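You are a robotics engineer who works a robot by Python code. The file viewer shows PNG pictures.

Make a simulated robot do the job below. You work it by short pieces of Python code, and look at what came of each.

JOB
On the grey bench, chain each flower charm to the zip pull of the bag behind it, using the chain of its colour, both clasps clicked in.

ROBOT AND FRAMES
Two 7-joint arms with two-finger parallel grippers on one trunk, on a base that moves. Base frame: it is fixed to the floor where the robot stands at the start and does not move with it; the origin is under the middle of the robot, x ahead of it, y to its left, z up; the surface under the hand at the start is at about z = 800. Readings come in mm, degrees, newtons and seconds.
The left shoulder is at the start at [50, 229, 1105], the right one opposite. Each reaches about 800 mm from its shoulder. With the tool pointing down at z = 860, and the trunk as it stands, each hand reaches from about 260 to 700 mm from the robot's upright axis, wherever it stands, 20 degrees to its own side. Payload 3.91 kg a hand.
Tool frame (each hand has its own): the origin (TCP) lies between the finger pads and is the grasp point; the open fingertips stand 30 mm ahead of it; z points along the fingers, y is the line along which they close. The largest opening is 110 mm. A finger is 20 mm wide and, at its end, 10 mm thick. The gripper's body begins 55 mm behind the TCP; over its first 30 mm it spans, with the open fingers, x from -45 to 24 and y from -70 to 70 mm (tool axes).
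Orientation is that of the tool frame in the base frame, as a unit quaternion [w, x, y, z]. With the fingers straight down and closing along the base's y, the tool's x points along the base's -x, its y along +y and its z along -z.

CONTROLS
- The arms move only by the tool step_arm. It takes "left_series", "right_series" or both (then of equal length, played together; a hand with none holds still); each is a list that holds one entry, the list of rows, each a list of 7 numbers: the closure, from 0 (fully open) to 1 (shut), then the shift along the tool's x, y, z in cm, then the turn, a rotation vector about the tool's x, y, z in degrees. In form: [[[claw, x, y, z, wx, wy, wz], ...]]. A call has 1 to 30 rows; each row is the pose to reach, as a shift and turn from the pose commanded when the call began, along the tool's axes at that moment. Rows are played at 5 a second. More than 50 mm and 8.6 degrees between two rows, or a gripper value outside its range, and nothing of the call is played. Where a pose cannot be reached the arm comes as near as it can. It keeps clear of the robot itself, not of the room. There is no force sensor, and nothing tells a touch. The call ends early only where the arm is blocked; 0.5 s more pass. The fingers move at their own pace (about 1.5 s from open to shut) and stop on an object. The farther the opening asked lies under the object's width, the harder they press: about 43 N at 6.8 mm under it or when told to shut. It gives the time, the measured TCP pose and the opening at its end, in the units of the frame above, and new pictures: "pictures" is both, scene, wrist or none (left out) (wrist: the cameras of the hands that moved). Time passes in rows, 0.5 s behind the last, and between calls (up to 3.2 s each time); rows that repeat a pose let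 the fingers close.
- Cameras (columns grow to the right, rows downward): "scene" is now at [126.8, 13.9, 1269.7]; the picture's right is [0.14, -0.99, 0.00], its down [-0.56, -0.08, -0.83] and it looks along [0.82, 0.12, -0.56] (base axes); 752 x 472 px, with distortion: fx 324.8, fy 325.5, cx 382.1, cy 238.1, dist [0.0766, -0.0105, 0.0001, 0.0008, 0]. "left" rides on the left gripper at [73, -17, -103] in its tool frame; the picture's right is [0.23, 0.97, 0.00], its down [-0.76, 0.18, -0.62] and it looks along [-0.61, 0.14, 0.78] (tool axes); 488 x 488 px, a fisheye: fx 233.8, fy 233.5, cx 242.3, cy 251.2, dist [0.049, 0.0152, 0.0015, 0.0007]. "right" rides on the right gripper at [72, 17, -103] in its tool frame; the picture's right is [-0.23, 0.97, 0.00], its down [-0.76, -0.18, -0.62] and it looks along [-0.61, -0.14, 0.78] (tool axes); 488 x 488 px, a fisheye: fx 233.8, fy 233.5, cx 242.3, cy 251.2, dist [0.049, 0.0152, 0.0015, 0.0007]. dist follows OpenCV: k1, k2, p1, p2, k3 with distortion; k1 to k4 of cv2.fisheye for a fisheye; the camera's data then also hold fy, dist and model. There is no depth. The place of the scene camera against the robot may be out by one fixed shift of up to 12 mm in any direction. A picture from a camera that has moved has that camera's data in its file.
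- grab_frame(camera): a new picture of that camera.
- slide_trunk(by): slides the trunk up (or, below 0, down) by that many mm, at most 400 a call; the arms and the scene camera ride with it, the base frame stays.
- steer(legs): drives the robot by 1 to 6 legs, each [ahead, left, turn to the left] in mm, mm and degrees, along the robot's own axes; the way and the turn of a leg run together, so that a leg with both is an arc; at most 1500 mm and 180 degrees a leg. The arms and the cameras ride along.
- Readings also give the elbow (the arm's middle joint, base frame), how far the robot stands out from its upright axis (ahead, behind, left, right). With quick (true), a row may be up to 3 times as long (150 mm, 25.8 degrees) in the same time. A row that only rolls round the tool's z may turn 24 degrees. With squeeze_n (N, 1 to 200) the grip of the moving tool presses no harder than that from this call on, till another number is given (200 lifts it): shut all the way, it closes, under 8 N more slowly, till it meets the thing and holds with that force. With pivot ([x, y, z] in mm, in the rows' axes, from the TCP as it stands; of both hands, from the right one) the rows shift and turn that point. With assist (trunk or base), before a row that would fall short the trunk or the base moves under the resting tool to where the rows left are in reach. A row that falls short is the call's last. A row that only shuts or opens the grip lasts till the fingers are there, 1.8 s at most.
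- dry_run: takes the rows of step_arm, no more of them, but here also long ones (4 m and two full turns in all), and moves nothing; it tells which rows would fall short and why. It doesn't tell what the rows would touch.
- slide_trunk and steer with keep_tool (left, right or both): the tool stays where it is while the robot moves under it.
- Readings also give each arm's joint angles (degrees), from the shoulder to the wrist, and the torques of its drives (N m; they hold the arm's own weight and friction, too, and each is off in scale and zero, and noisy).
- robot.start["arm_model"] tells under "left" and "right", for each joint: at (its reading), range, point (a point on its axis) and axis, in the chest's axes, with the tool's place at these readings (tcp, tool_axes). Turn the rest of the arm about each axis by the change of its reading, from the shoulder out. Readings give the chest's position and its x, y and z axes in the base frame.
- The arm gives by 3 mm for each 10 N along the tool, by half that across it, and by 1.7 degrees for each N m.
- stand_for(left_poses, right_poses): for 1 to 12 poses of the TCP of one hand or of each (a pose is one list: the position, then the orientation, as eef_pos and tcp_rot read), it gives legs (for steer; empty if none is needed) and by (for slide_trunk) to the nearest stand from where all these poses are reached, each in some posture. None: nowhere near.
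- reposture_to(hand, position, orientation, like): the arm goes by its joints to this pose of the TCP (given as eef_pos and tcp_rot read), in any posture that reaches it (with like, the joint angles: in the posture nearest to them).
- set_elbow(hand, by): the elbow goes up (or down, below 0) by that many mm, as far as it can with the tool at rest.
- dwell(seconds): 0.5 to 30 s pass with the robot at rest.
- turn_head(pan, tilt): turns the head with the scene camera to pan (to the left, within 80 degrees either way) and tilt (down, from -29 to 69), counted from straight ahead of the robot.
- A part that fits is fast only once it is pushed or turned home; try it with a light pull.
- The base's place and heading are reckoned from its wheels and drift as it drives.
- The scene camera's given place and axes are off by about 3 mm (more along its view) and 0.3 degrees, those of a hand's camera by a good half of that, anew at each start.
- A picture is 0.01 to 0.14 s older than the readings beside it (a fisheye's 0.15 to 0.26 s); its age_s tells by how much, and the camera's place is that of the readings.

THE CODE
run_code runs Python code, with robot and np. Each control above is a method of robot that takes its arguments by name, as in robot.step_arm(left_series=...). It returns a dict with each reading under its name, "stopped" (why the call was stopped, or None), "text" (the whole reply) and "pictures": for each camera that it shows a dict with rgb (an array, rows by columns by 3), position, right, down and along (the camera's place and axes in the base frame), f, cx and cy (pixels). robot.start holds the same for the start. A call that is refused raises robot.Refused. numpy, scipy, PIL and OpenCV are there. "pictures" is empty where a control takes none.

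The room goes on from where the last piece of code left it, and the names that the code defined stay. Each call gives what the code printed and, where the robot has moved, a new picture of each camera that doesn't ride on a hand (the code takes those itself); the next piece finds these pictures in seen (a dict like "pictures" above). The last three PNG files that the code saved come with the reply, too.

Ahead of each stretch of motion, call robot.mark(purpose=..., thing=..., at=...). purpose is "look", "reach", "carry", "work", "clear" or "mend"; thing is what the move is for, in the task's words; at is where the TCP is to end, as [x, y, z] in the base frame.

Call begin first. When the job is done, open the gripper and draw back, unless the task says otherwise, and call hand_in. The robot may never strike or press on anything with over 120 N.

Request:
begin()

```text
The code runs in /workdir/runs/start0.
time_s: 0.0
left_eef_pos: [409.0, 77.7, 1155.9]
left_tcp_rot: [0.0, -0.001, 1.0, -0.001]
left_width: 109.9
left_joint angles: [116.1, 24.5, -79.5, 90.4, -64.6, 109.9, -107.2]
left_joint torques: [11.16, 0.62, 6.43, -2.63, 0.07, -0.05, 0.04]
left_elbow: [308.2, 339.3, 1236.1]
right_eef_pos: [492.5, -221.9, 1079.8]
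right_tcp_rot: [0.0, -0.001, 1.0, 0.0]
right_width: 109.9
right_joint angles: [99.7, 40.4, -74.1, 86.5, -83.4, 112.4, -131.5]
right_joint torques: [14.59, -0.76, 4.69, -0.54, -0.12, 0.15, -0.1]
right_elbow: [296.3, -417.0, 1150.6]
trunk travel left (down, up): [-325.0, 178.0]
robot x, y, heading: [-4.2, 0.6, -0.1]
stands out: [540.0, 295.0, 404.0, 485.0]
chest position: [-0.6, 0.1, 1105.0]
chest axes: [[1.0, 0.0, 0.0], [0.0, 1.0, 0.0], [0.0, 0.0, 1.0]]
head pan, tilt: [8.1, 34.1]
at 0 s; pictures: scene
```

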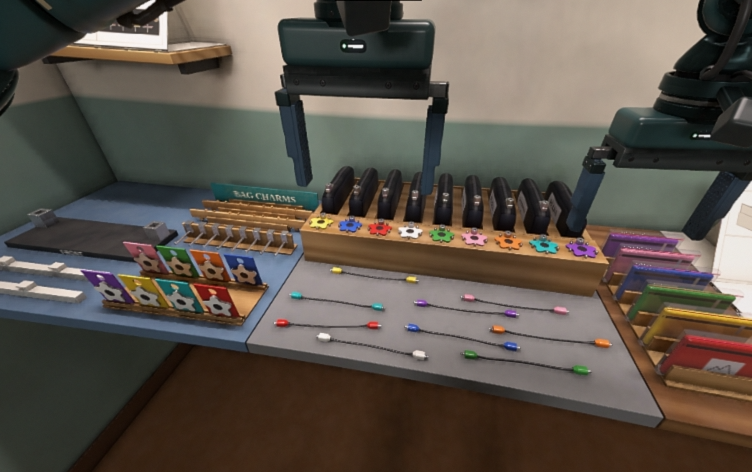

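```python
import numpy as np, cv2, json
from PIL import Image
print(robot.start.keys())
for k,v in robot.start.items():
    if k not in('pictures','text'): print(k, v)
P={}
for c in ['scene','left','right']:
    r=robot.grab_frame(camera=c)
    p=r['pictures'][c]
    P[c]=p
    print(c,{k:v for k,v in p.items() if k!='rgb'})
im=Image.fromarray(P['scene']['rgb']).crop((240,140,680,440)).resize((1760,1200),Image.LANCZOS); im.save('scene_zoom.png')
Image.fromarray(P['left']['rgb']).resize((976,976),Image.LANCZOS).save('l.png')
Image.fromarray(P['right']['rgb']).resize((976,976),Image.LANCZOS).save('r.png')
```

```text
dict_keys(['stopped', 'text', 'time_s', 'left_eef_pos', 'left_tcp_rot', 'left_width', 'left_joint angles', 'left_joint torques', 'left_elbow', 'right_eef_pos', 'right_tcp_rot', 'right_width', 'right_joint angles', 'right_joint torques', 'right_elbow', 'trunk travel left (down, up)', 'robot x, y, heading', 'stands out', 'chest position', 'chest axes', 'head pan, tilt', 'pictures', 'arm_model'])
stopped None
time_s 0.0
left_eef_pos [409.0, 77.7, 1155.9]
left_tcp_rot [0.0, -0.001, 1.0, -0.001]
left_width 109.9
left_joint angles [116.1, 24.5, -79.5, 90.4, -64.6, 109.9, -107.2]
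left_joint torques [11.16, 0.62, 6.43, -2.63, 0.07, -0.05, 0.04]
left_elbow [308.2, 339.3, 1236.1]
right_eef_pos [492.5, -221.9, 1079.8]
right_tcp_rot [0.0, -0.001, 1.0, 0.0]
right_width 109.9
right_joint angles [99.7, 40.4, -74.1, 86.5, -83.4, 112.4, -131.5]
right_joint torques [14.59, -0.76, 4.69, -0.54, -0.12, 0.15, -0.1]
right_elbow [296.3, -417.0, 1150.6]
trunk travel left (down, up) [-325.0, 178.0]
robot x, y, heading [-4.2, 0.6, -0.1]
stands out [540.0, 295.0, 404.0, 485.0]
chest position [-0.6, 0.1, 1105.0]
chest axes [[1.0, 0.0, 0.0], [0.0, 1.0, 0.0], [0.0, 0.0, 1.0]]
head pan, tilt [8.1, 34.1]
arm_model {'left': {'at': [116.14, 24.5, -79.49, 90.41, -64.6, 109.86, -107.22], 'range': [[-66.0, 170.0], [-23.0, 147.0], [-147.0, 147.0], [2.0, 144.0], [-164.0, 164.0], [-115.0, 115.0], [-172.0, 172.0]], 'point': [[50.0, 164.6, 0.0], [50.0, 229.0, 0.0], [126.0, 267.6, 37.3], [309.0, 339.7, 131.1], [352.2, 261.7, 171.9], [409.3, 78.5, 241.4], [409.3, 78.5, 186.4]], 'axis': [[0.0, -1.0, 0.0], [-0.4405, 0.0, 0.8977], [-0.8169, -0.4147, -0.4009], [0.5011, -0.166, -0.8493], [-0.2799, 0.8976, -0.3405], [0.9547, 0.2977, 0.0], [-0.0003, 0.0009, 1.0]], 'slides': [False, False, False, False, False, False, False], 'tcp': [409.3, 78.4, 51.4], 'tool_axes': [[-1.0, -0.0016, -0.0003], [-0.0016, 1.0, -0.0009], [0.0003, -0.0009, -1.0]]}, 'right': {'at': [99.75, 40.37, -74.14, 86.47, -83.44, 112.43, -131.52], 'range': [[-66.0, 170.0], [-23.0, 147.0], [-147.0, 147.0], [2.0, 144.0], [-164.0, 164.0], [-115.0, 115.0], [-172.0, 172.0]], 'point': [[50.0, -164.6, 0.0], [50.0, -229.0, 0.0], [119.8, -289.2, 12.0], [294.1, -415.1, 47.5], [367.3, -362.6, 86.3], [492.3, -221.5, 164.2], [492.3, -221.5, 109.2]], 'axis': [[0.0, -1.0, 0.0], [0.1693, 0.0, -0.9856], [0.7509, -0.6478, 0.129], [-0.3373, -0.2082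, 0.9181], [0.613, 0.6915, 0.3821], [-0.7483, 0.6634, -0.0001], [0.0005, 0.0004, -1.0]], 'slides': [False, False, False, False, False, False, False], 'tcp': [492.4, -221.5, -25.8], 'tool_axes': [[-1.0, 0.0007, -0.0005], [0.0007, 1.0, 0.0004], [0.0005, 0.0004, -1.0]]}}
scene {'position': array([ 126.8,   13.9, 1269.7]), 'right': array([ 0.1404, -0.9901,  0.    ]), 'down': array([-0.5554, -0.0787, -0.8279]), 'along': array([ 0.8197,  0.1162, -0.5609]), 'f': 324.8, 'cx': 382.1, 'cy': 238.1, 'fy': 325.5, 'dist': array([ 0.0766, -0.0105,  0.0001,  0.0008,  0.    ]), 'model': 'radial', 'age_s': 0.053}
left {'position': array([ 336.2,   61. , 1259.6]), 'right': array([-2.281e-01,  9.737e-01, -4.000e-04]), 'down': array([0.7623, 0.1789, 0.622 ]), 'along': array([ 0.6057,  0.1415, -0.783 ]), 'f': 233.8, 'cx': 242.3, 'cy': 251.2, 'fy': 233.5, 'dist': array([0.049 , 0.0152, 0.0015, 0.0007]), 'model': 'fisheye', 'age_s': 0.229}
right {'position': array([ 419. , -205.1, 1184.4]), 'right': array([ 2.284e-01,  9.736e-01, -5.000e-04]), 'down': array([ 0.7618, -0.1785,  0.6227]), 'along': array([ 0.6062, -0.1427, -0.7824]), 'f': 233.8, 'cx': 242.3, 'cy': 251.2, 'fy': 233.5, 'dist': array([0.049 , 0.0152, 0.0015, 0.0007]), 'model': 'fisheye', 'age_s': 0.225}
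at 0 s; pictures: scene_zoom.png, l.png, r.png
```

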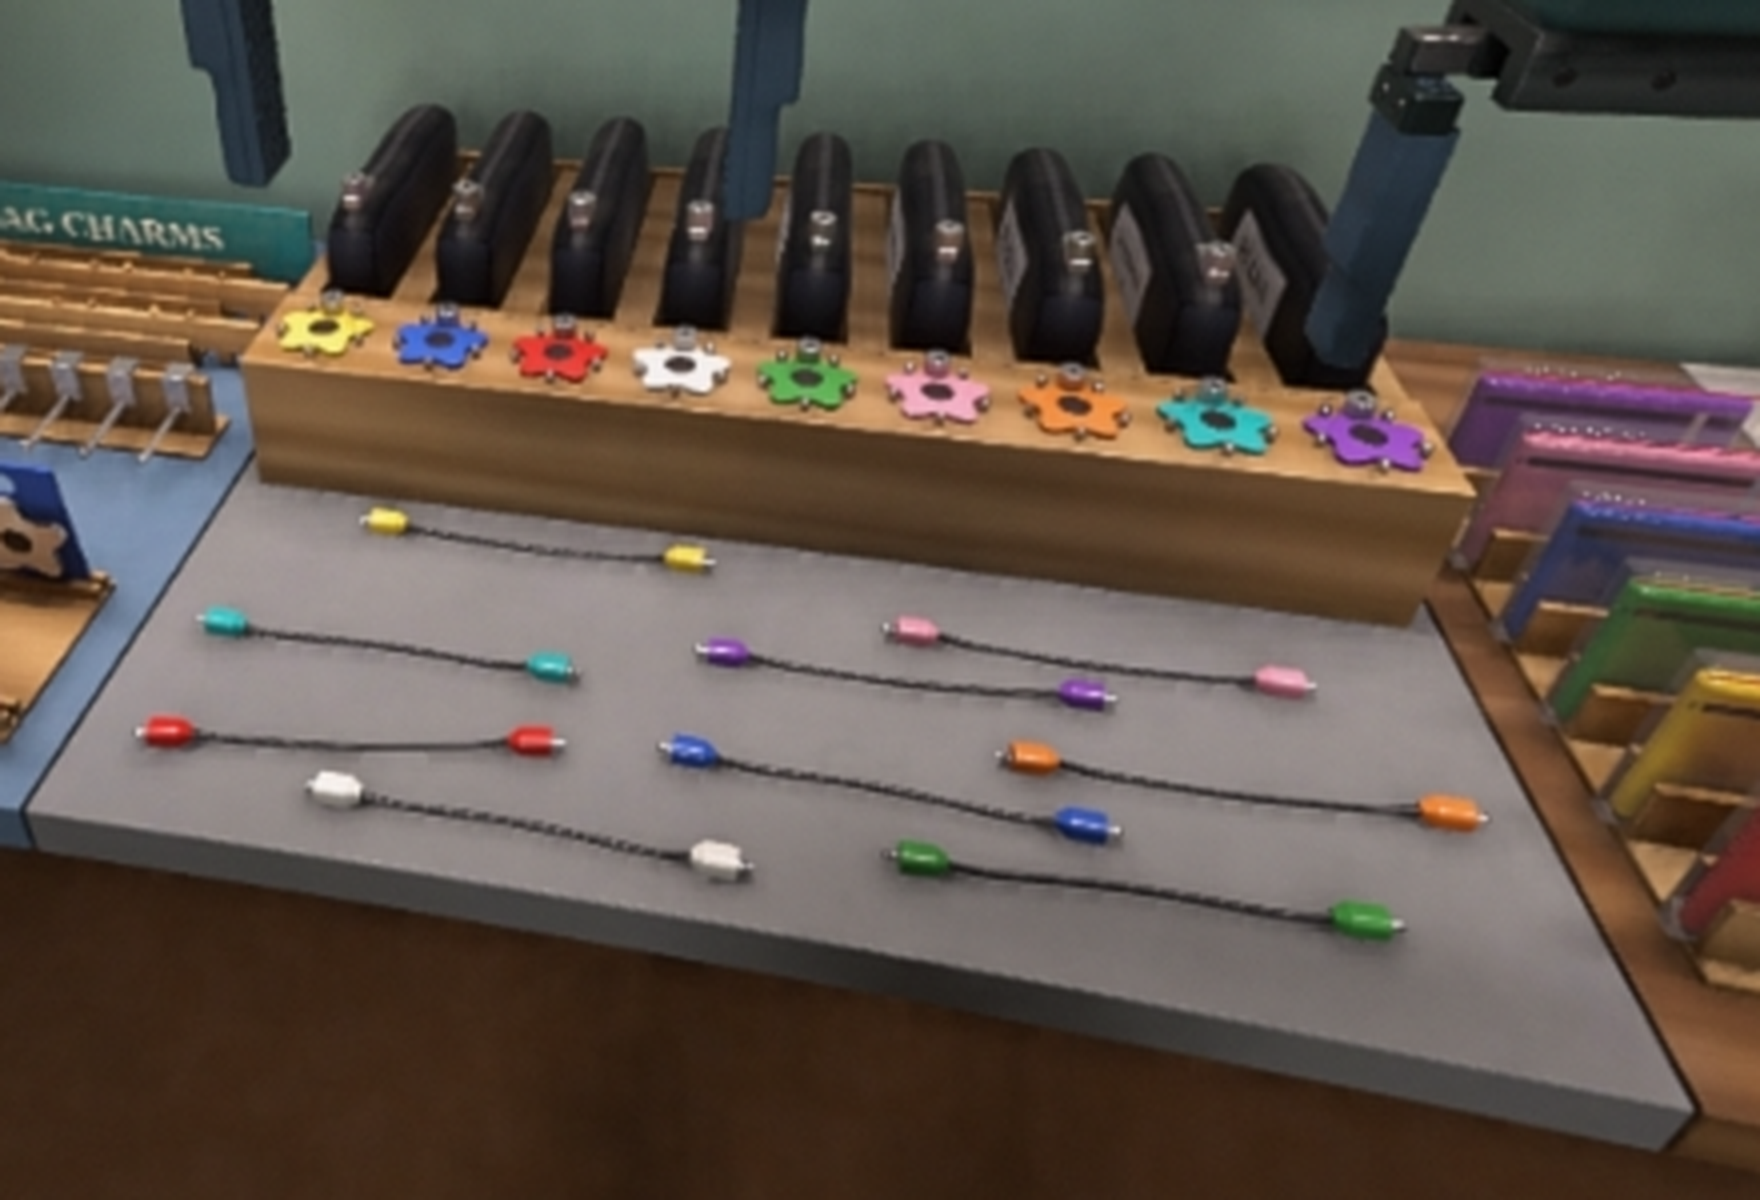

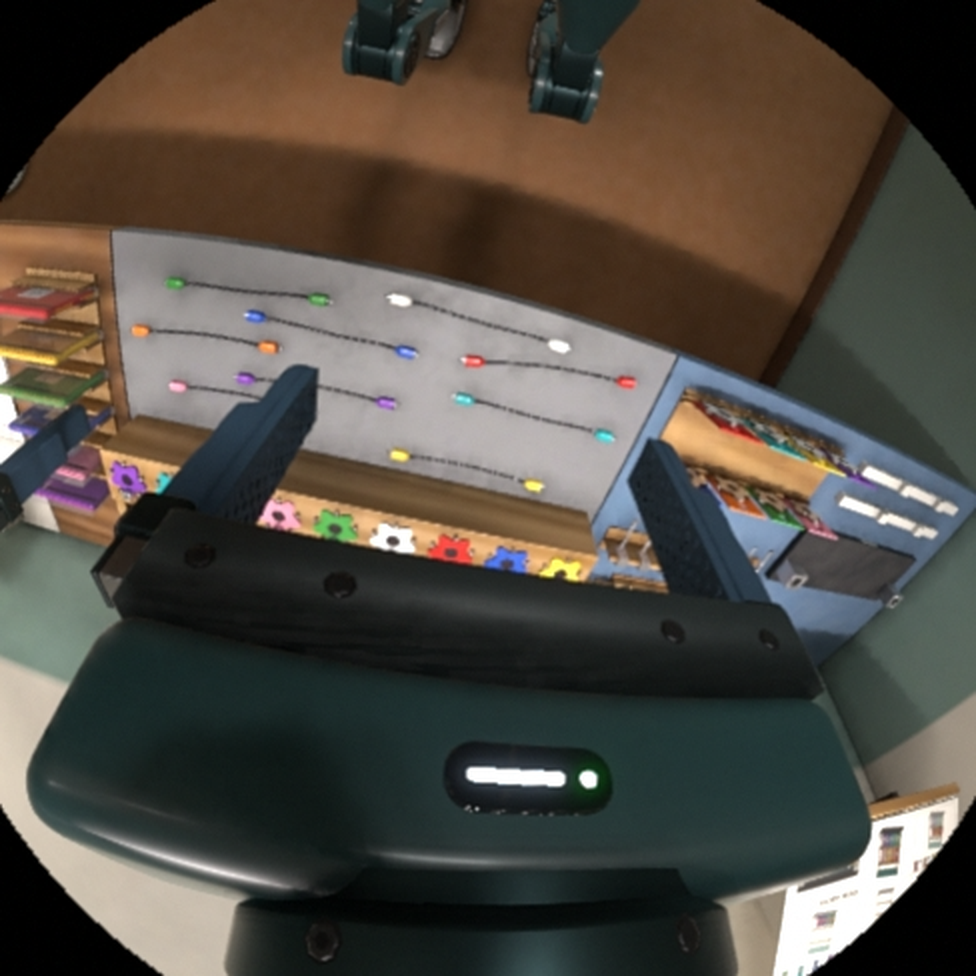

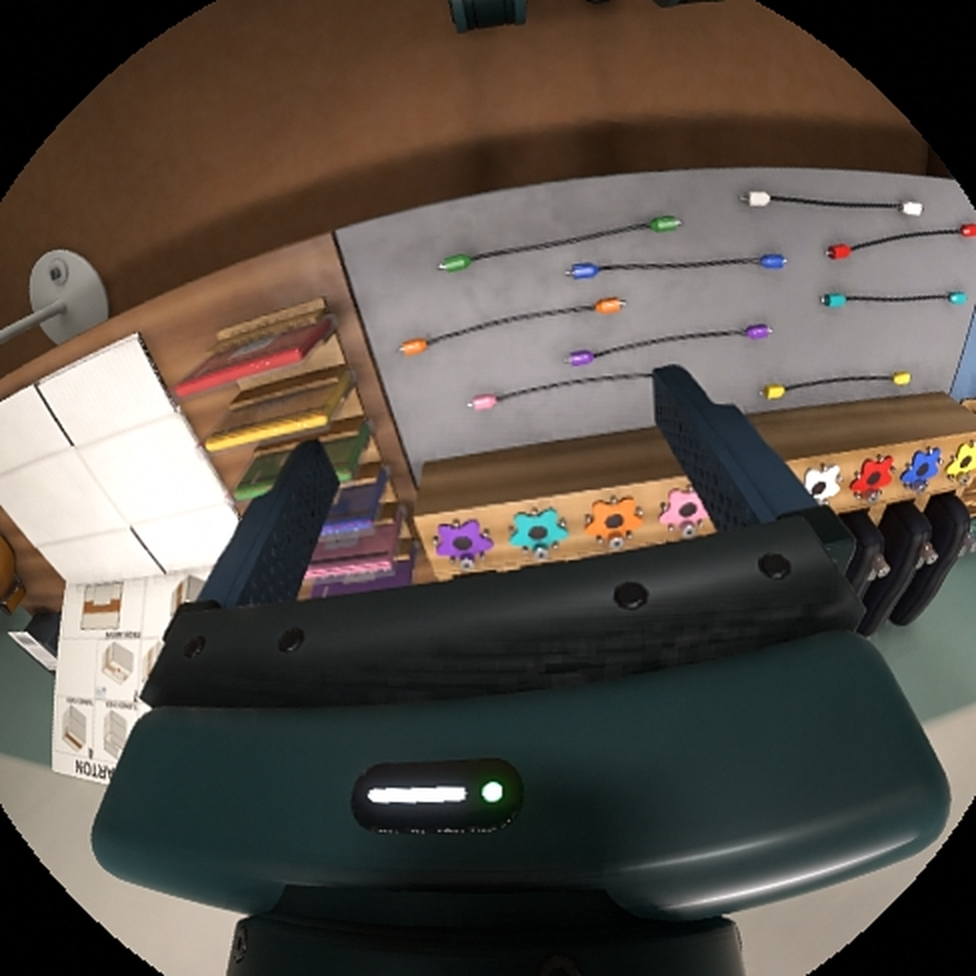

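```python
from scipy.spatial.transform import Rotation as Rot
from scipy.optimize import least_squares
def Kof(p): return np.array([[p['f'],0,p['cx']],[0,p['fy'],p['cy']],[0,0,1.]])
def Rof(p):
    M=np.array([p['right'],p['down'],p['along']],float)
    U,_,Vt=np.linalg.svd(M); return U@Vt
def proj(p,X):
    X=np.atleast_2d(np.array(X,float)); c=(X-p['position'])@Rof(p).T
    if p['model']=='fisheye':
        r=np.hypot(c[:,0],c[:,1])+1e-12; th=np.arctan2(r,c[:,2]); k=p['dist']
        td=th*(1+k[0]*th**2+k[1]*th**4+k[2]*th**6+k[3]*th**8)
        uv=np.c_[p['f']*td*c[:,0]/r+p['cx'],p['fy']*td*c[:,1]/r+p['cy']]
    else:
        uv=cv2.projectPoints(c.reshape(-1,1,3),np.zeros(3),np.zeros(3),Kof(p),np.array(p['dist'],float))[0].reshape(-1,2)
    return uv
def ray(p,uv):
    uv=np.atleast_2d(np.array(uv,float))
    if p['model']=='fisheye':
        x=(uv[:,0]-p['cx'])/p['f']; y=(uv[:,1]-p['cy'])/p['fy']; td=np.hypot(x,y)+1e-12; k=p['dist']; th=td.copy()
        for _ in range(20):
            f=th*(1+k[0]*th**2+k[1]*th**4+k[2]*th**6+k[3]*th**8)-td
            th-=f/(1+3*k[0]*th**2+5*k[1]*th**4+7*k[2]*th**6+9*k[3]*th**8)
        d=np.c_[np.sin(th)*x/td,np.sin(th)*y/td,np.cos(th)]
    else:
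        n=cv2.undistortPointsIter(uv.reshape(-1,1,2),Kof(p),np.array(p['dist'],float),None,None,(3,50,1e-9)).reshape(-1,2)
        d=np.c_[n,np.ones(len(n))]; d/=np.linalg.norm(d,axis=1,keepdims=True)
    return d@Rof(p)
def onz(p,uv,z):
    d=ray(p,uv); t=(z-p['position'][2])/d[:,2]; return p['position']+d*t[:,None]
def tri(obs):
    A=np.zeros((3,3));b=np.zeros(3)
    for p,uv in obs:
        d=ray(p,uv)[0]; M=np.eye(3)-np.outer(d,d); A+=M;b+=M@p['position']
    X=np.linalg.solve(A,b)
    return X,[np.round(proj(p,X)[0]-np.array(uv),1) for p,uv in obs]
def avg(cam,n=6):
    acc=[]
    for i in range(n):
        p=robot.grab_frame(camera=cam)['pictures'][cam]; acc.append(p['rgb'].astype(np.float32))
    p=dict(p); p['rgb']=np.clip(np.mean(acc,0)+.5,0,255).astype(np.uint8); return p
def crop(p,box,s,name,grid=0,pts=None,gamma=1):
    x0,y0,x1,y1=box
    img=p['rgb']
    if gamma!=1: img=(255*(img/255.)**gamma).astype(np.uint8)
    M=np.array([[s,0,-s*x0],[0,s,-s*y0]],float)
    out=cv2.warpAffine(img,M,(int((x1-x0)*s),int((y1-y0)*s)),flags=cv2.INTER_CUBIC)
    if grid:
        for x in range(int(np.ceil(x0/grid))*grid,int(x1),grid):
            cv2.line(out,(int((x-x0)*s),0),(int((x-x0)*s),8),(255,255,0),1); cv2.putText(out,str(x),(int((x-x0)*s)+2,20),0,.4,(255,255,0),1)
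        for y in range(int(np.ceil(y0/grid))*grid,int(y1),grid):
            cv2.line(out,(0,int((y-y0)*s)),(8,int((y-y0)*s)),(255,255,0),1); cv2.putText(out,str(y),(10,int((y-y0)*s)+4),0,.4,(255,255,0),1)
    if pts is not None:
        for q in np.atleast_2d(pts):
            cv2.drawMarker(out,(int(round((q[0]-x0)*s)),int(round((q[1]-y0)*s))),(0,255,0),cv2.MARKER_CROSS,9,1)
    if name: Image.fromarray(out).save(name)
    return out
P0={c:avg(c,8) for c in ['scene','left','right']}
crop(P0['scene'],(300,160,460,260),10,'a.png',10,gamma=.8)
crop(P0['scene'],(440,160,620,280),9,'b.png',10,gamma=.8)
crop(P0['right'],(200,220,488,330),6,'c.png',10,gamma=.8)
```

```text
at 0 s; pictures: a.png, b.png, c.png
```

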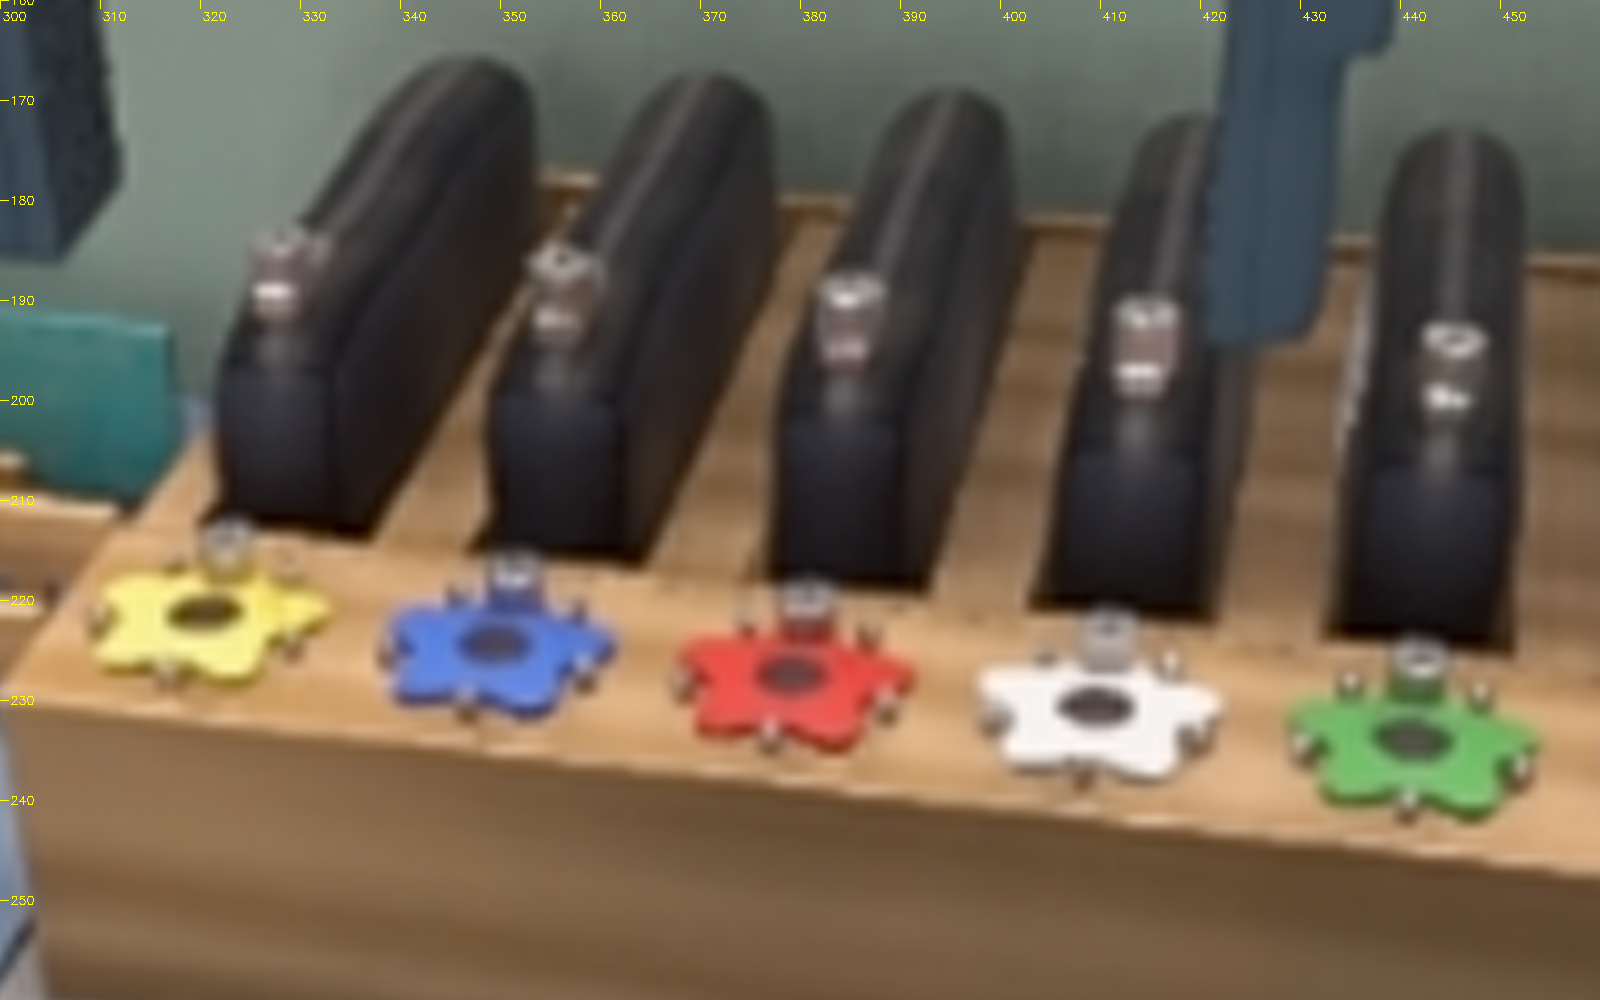

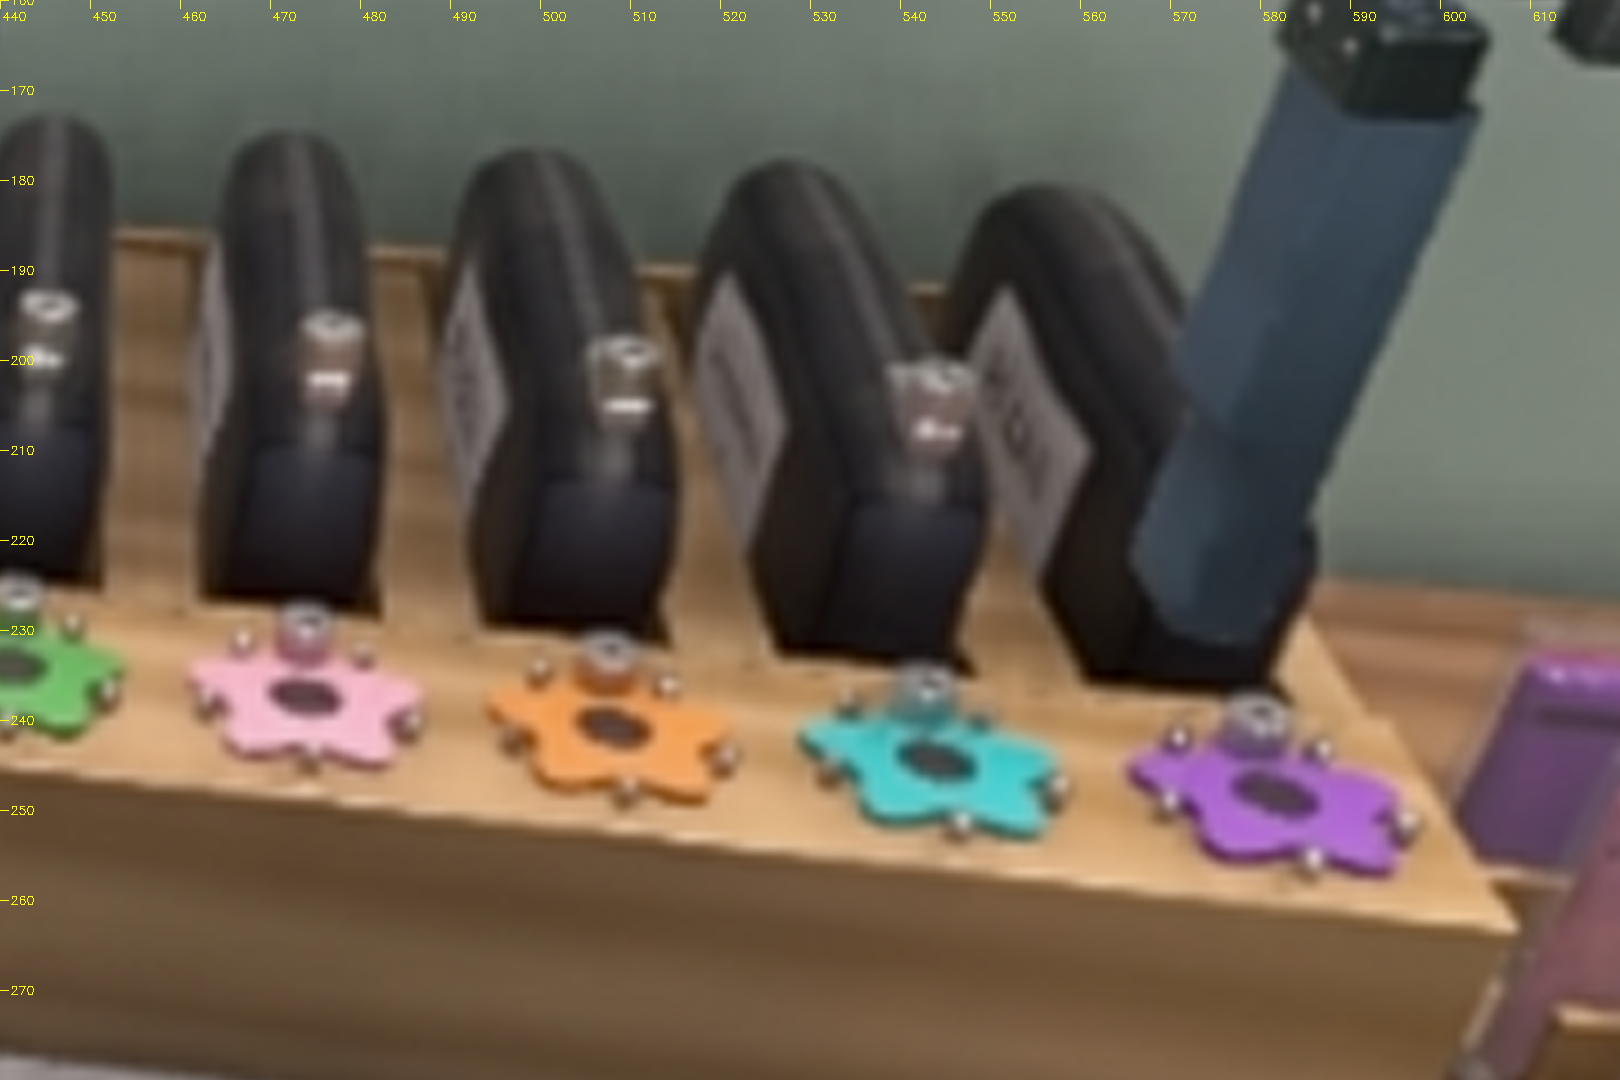

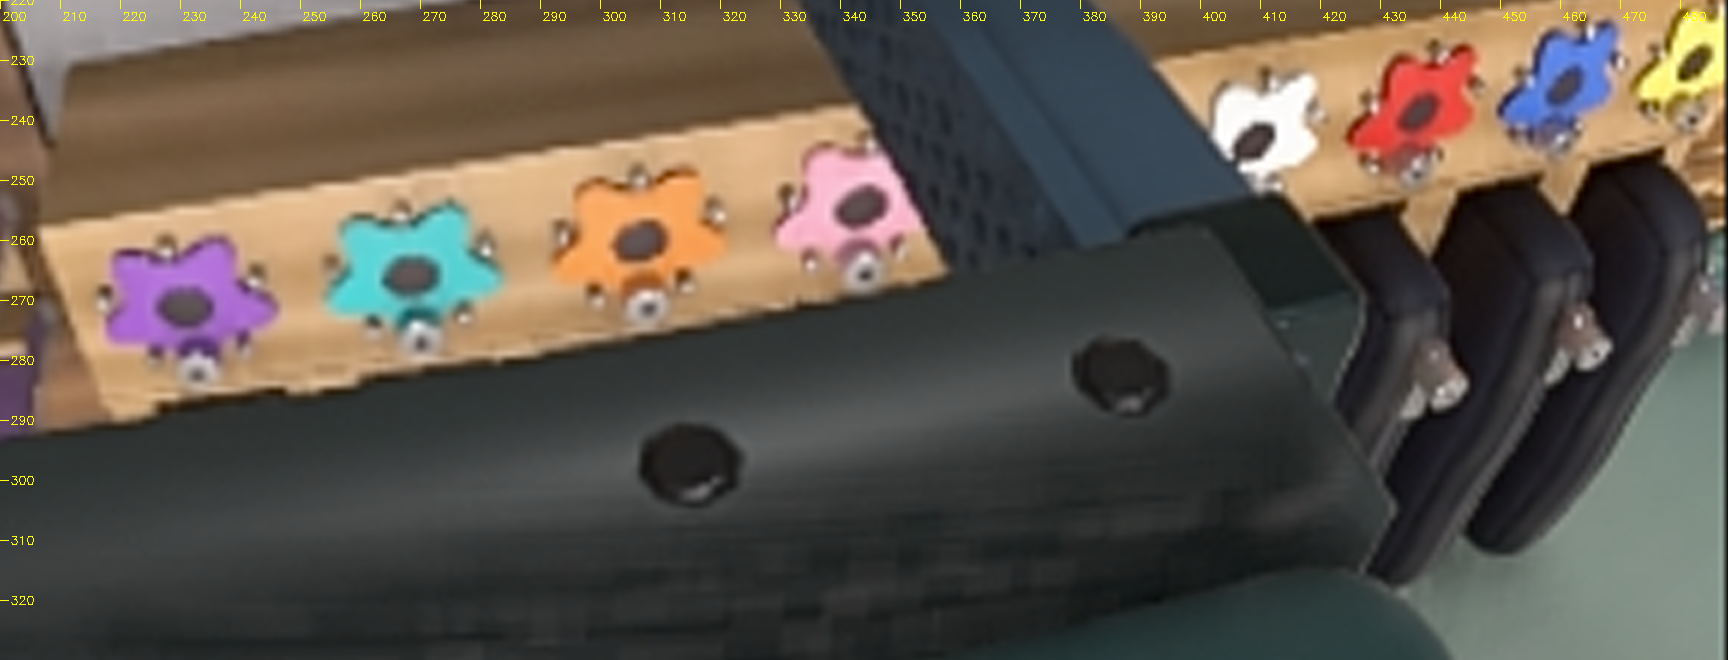

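```python
crop(P0['scene'],(260,255,450,375),9,'a.png',10)
crop(P0['scene'],(395,280,625,390),8,'b.png',10)
crop(P0['right'],(180,80,488,220),6,'c.png',10)
```

```text
at 0 s; pictures: a.png, b.png, c.png
```

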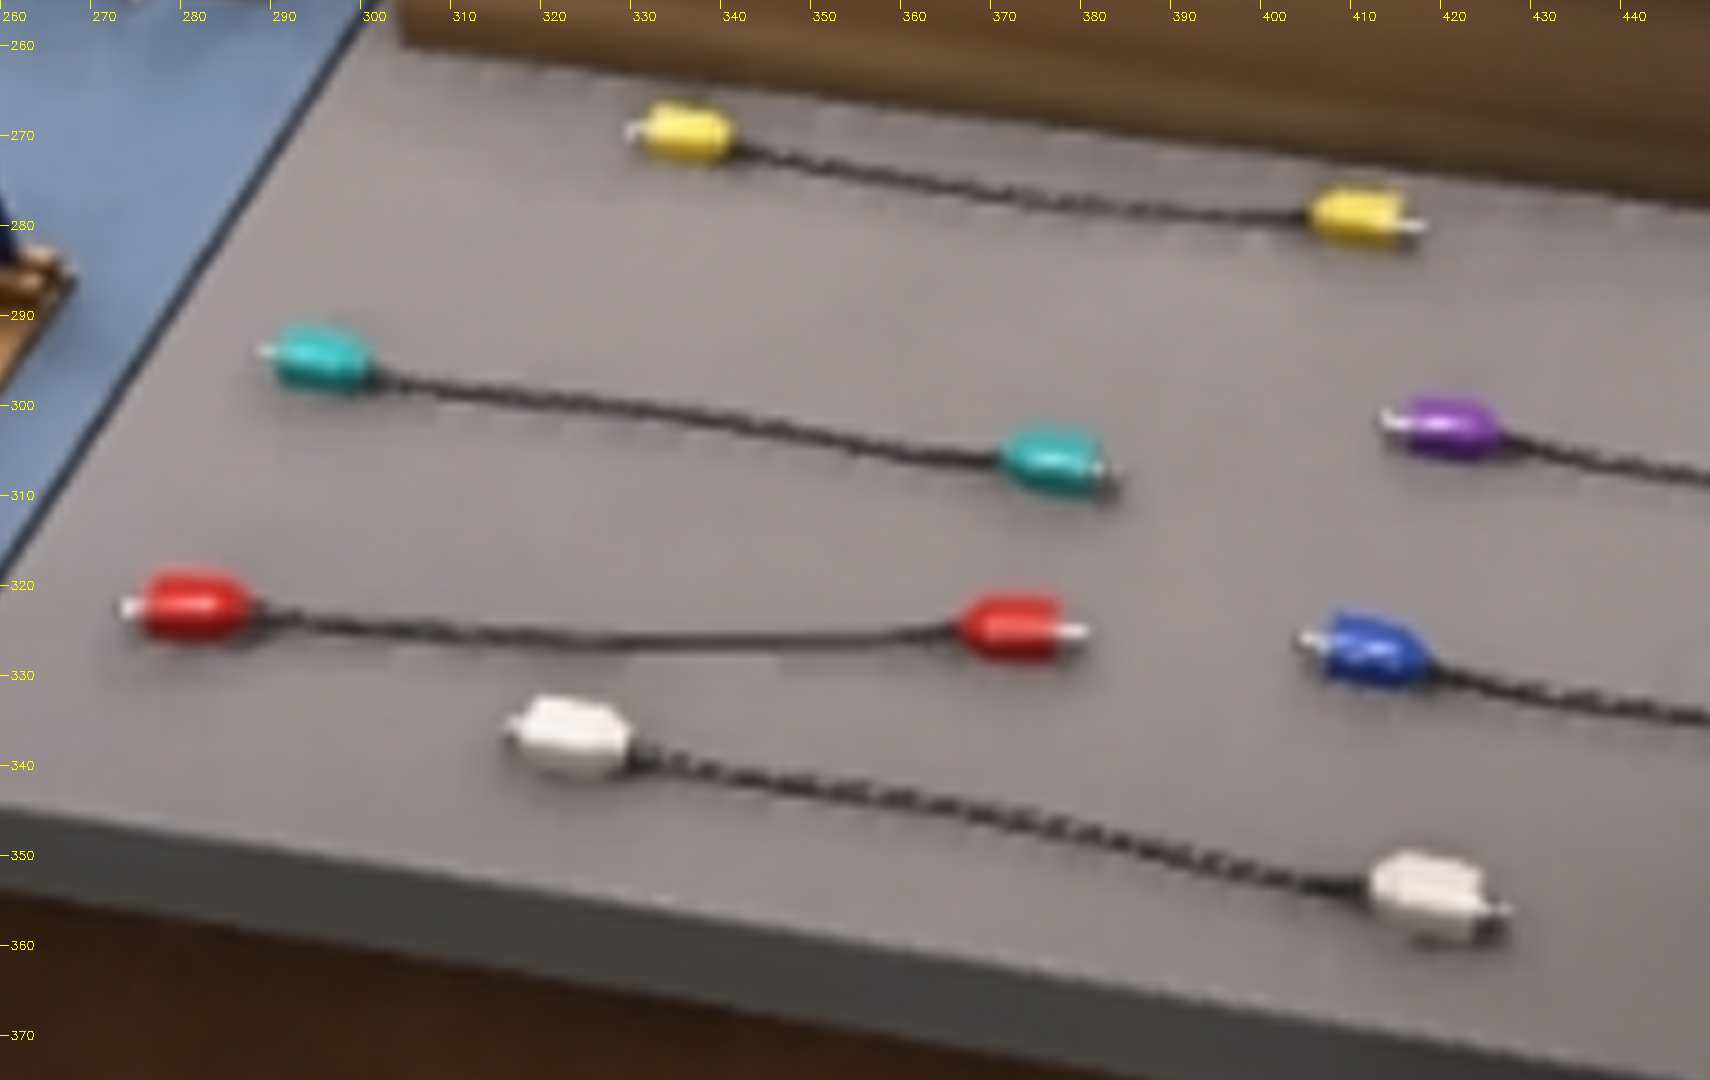

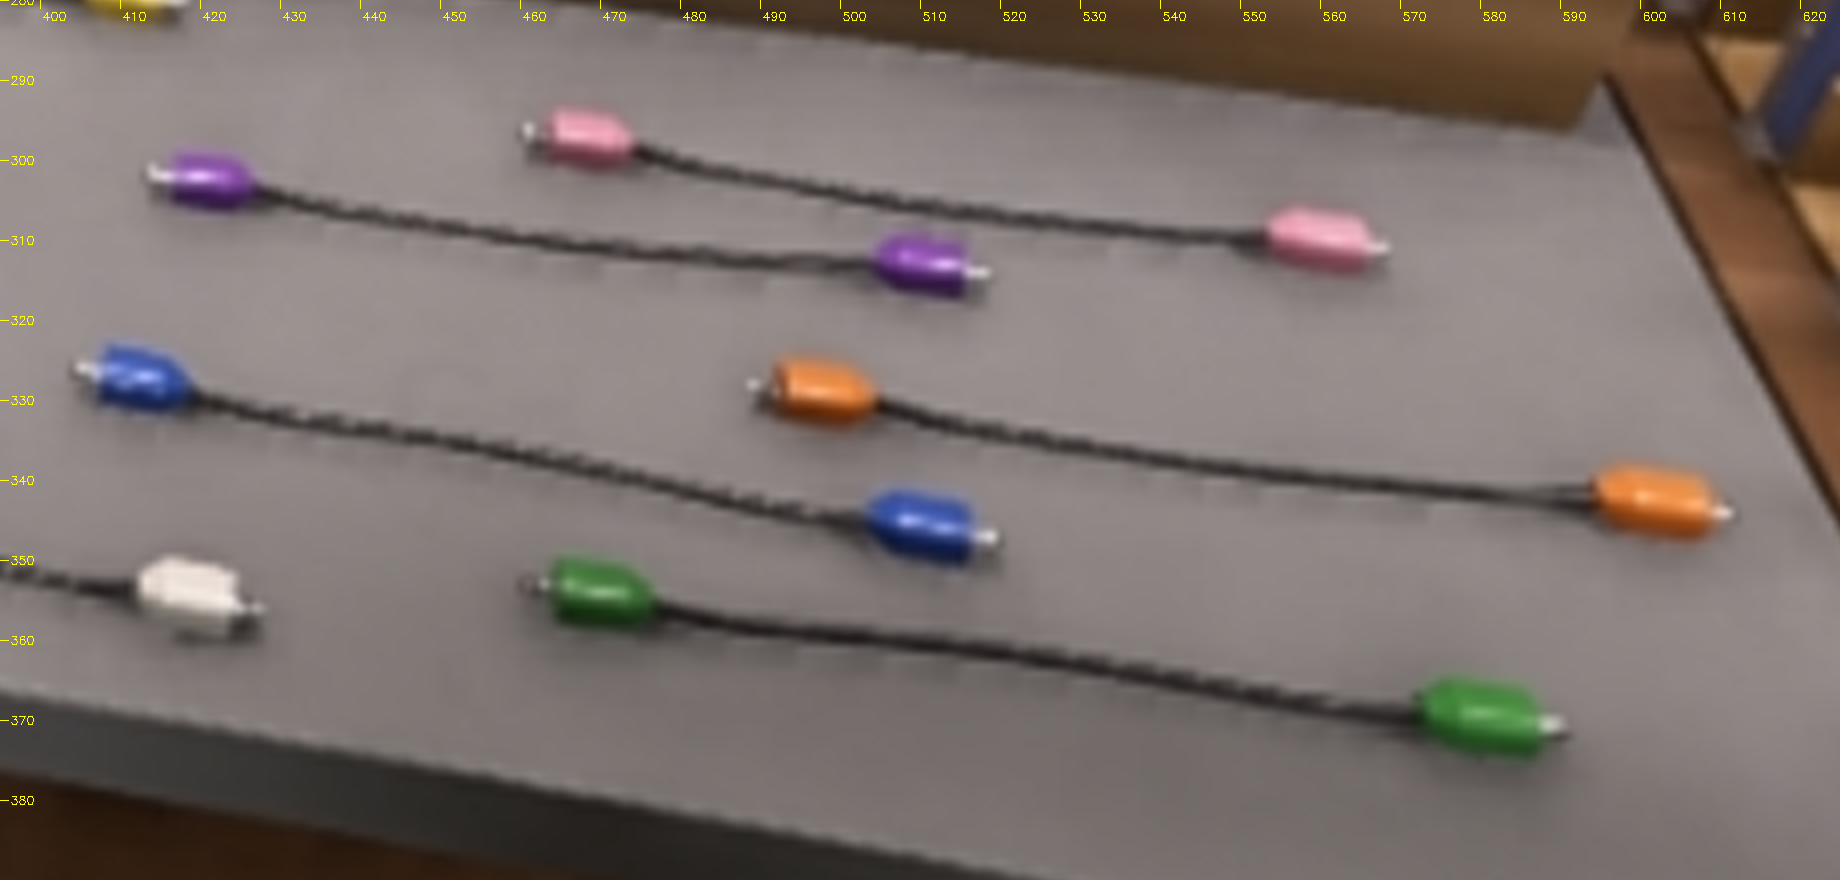

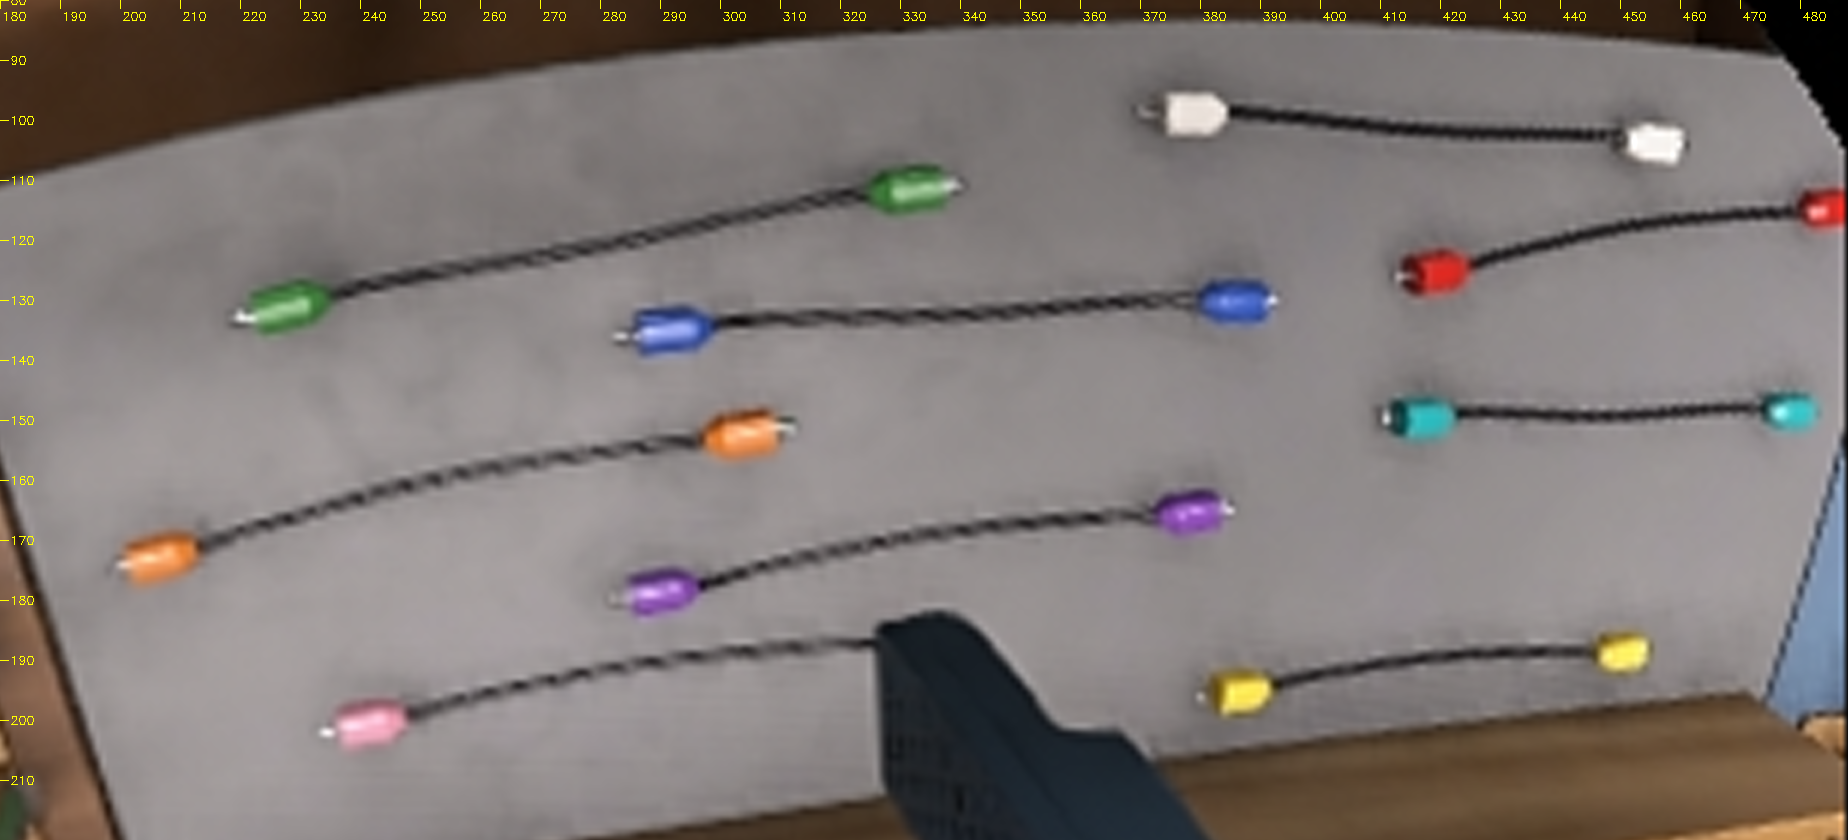

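```python
S,L,R=P0['scene'],P0['left'],P0['right']
sc={'yellowL':(336.3,269.8),'yellowR':(411,279),'tealL':(295.7,295),'tealR':(376.8,306.3),'redL':(281.8,322.4),'redR':(372.3,324.7),
'whiteL':(323.6,336.6),'whiteR':(418.5,354),'purpleL':(421.6,302.7),'purpleR':(510.2,313),'blueL':(413,327.3),'blueR':(510.3,345.8),
'greenL':(470.2,354),'greenR':(580.3,369.5),'orangeL':(498,329),'orangeR':(602,342.7),'pinkL':(468.7,297.3),'pinkR':(559.8,309.9)}
def cent(p,uv,name,rad=10):
    u,v=int(round(uv[0])),int(round(uv[1]))
    im=p['rgb'].astype(float); y0,y1,x0,x1=max(v-rad,0),v+rad+1,max(u-rad,0),u+rad+1
    w=im[y0:y1,x0:x1]
    bg=np.median(w.reshape(-1,3),0)
    if name.startswith('white'):
        s=w.mean(2)-bg.mean()
    else:
        ch=w/(w.sum(2,keepdims=True)+30); cb=bg/(bg.sum()+30)
        ch=ch-ch.mean(2,keepdims=True); cb=cb-cb.mean()
        s=np.linalg.norm(ch-cb,axis=2)
    m=(s>0.4*np.percentile(s,97)).astype(np.uint8)
    n,lab,st,ce=cv2.connectedComponentsWithStats(m)
    k=1+np.argmax(st[1:,4])
    return ce[k]+[x0,y0]
C0={};obsall={}
for n,uv in sc.items():
    uv=cent(S,uv,n); X=onz(S,uv,807)[0]; obs=[(S,uv)]
    for p,c in((L,'L'),(R,'R')):
        q=proj(p,X)[0]
        if n=='pinkL' or (n=='redL' and c=='R'): continue
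        obs.append((p,cent(p,q,n)))
    if len(obs)>1:
        Y,res=tri(obs); print(n,X.round(1),Y.round(1),res, tri(obs[1:])[0].round(1) if len(obs)>2 else '')
    else: Y=X; print(n,X)
    C0[n]=Y; obsall[n]=obs
crop(L,(40,120,340,300),6,'a.png',10)
```

```text
yellowL [693.5 198.5 807. ] [670.3 192.4 810.2] [array([-0.1,  5.5]), array([-2.3,  2.4]), array([3.5, 1.7])] [678.5 202.7 788.1]
yellowR [685.7  26.2 807. ] [692.5  24.8 790.5] [array([0.4, 3.8]), array([-2.5,  7.2]), array([ 1.4, -5.5])] [697.9  26.5 776. ]
tealL [577.2 252.2 807. ] [557.4 243.8 819.9] [array([-0.5,  2.7]), array([-1.4,  1.1]), array([1.8, 0.7])] [559.5 250.4 809.4]
tealR [569.2  87.  807. ] [552.3  85.5 817.3] [array([-0.6,  2.8]), array([-1.8,  1.2]), array([1.8, 0.7])] [554.1  89.3 806.7]
redL [506.6 252.5 807. ] [481.  237.2 838.2] [array([-0.4, -0.1]), array([-0.3, -0.1])] 
redR [522.9  88.2 807. ] [508.5  86.6 816.5] [array([-0.5,  2.8]), array([-1.7,  1. ]), array([1.9, 0.8])] [509.4  90.1 806.5]
whiteL [488.1 168.5 807. ] [471.7 163.1 820.9] [array([-0.5,  2.7]), array([-1.6,  1.3]), array([1.8, 0.3])] [471.9 167.8 811.5]
whiteR [475.5   1.8 807. ] [461.3   3.2 819.2] [array([-0.8,  2.6]), array([-2. ,  1.3]), array([1.6, 0.2])] [461.3   5.5 809.8]
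purpleL [590.9   1.7 807. ] [573.9   3.2 817.3] [array([-0.8,  2.5]), array([-1.8,  1.1]), array([1.5, 0.6])] [576.3   5.6 807.2]
purpleR [ 589.4 -162.6  807. ] [ 573.6 -156.2  816.5] [array([-1. ,  2.4]), array([-2. ,  0.9]), array([1.5, 0.6])] [ 577.  -157.   804.4]
blueL [527.4  15.  807. ] [512.7  16.2 817.5] [array([-0.8,  2.5]), array([-1.9,  1. ]), array([1.6, 0.6])] [513.8  18.7 807.8]
blueR [ 513.9 -149.3  807. ] [ 501.3 -143.4  815.9] [array([-1.2,  2.3]), array([-2.1,  1.1]), array([1.3, 0.2])] [ 502.8 -143.6  804.7]
greenL [486.  -81.6 807. ] [474.3 -77.9 815.6] [array([-0.9,  2.5]), array([-2.1,  0.9]), array([1.6, 0.5])] [474.8 -77.  805.4]
greenR [ 485.6 -246.1  807. ] [ 474.6 -238.   815.3] [array([-1.3,  2.3]), array([-2.2,  0.9]), array([1.3, 0.3])] [ 475.9 -241.   802.5]
orangeL [ 546.  -134.5  807. ] [ 533.  -129.6  814.9] [array([-0.9,  2.5]), array([-2. ,  1.1]), array([1.5, 0.4])] [ 535.2 -129.8  803.5]
orangeR [ 544.8 -298.5  807. ] [ 532.1 -289.3  815.4] [array([-1.1,  2.3]), array([-2. ,  0.9]), array([1.3, 0.2])] [ 535.7 -294.6  800.9]
pinkL [618.71687949 -89.89134159 807.        ]
pinkR [ 611.  -253.8  807. ] [ 595.8 -245.   815.8] [array([-1.2,  2.2]), array([-1.9,  0.9]), array([1.2, 0.4])] [ 600.7 -248.4  802.5]
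at 0 s; pictures: a.png
```

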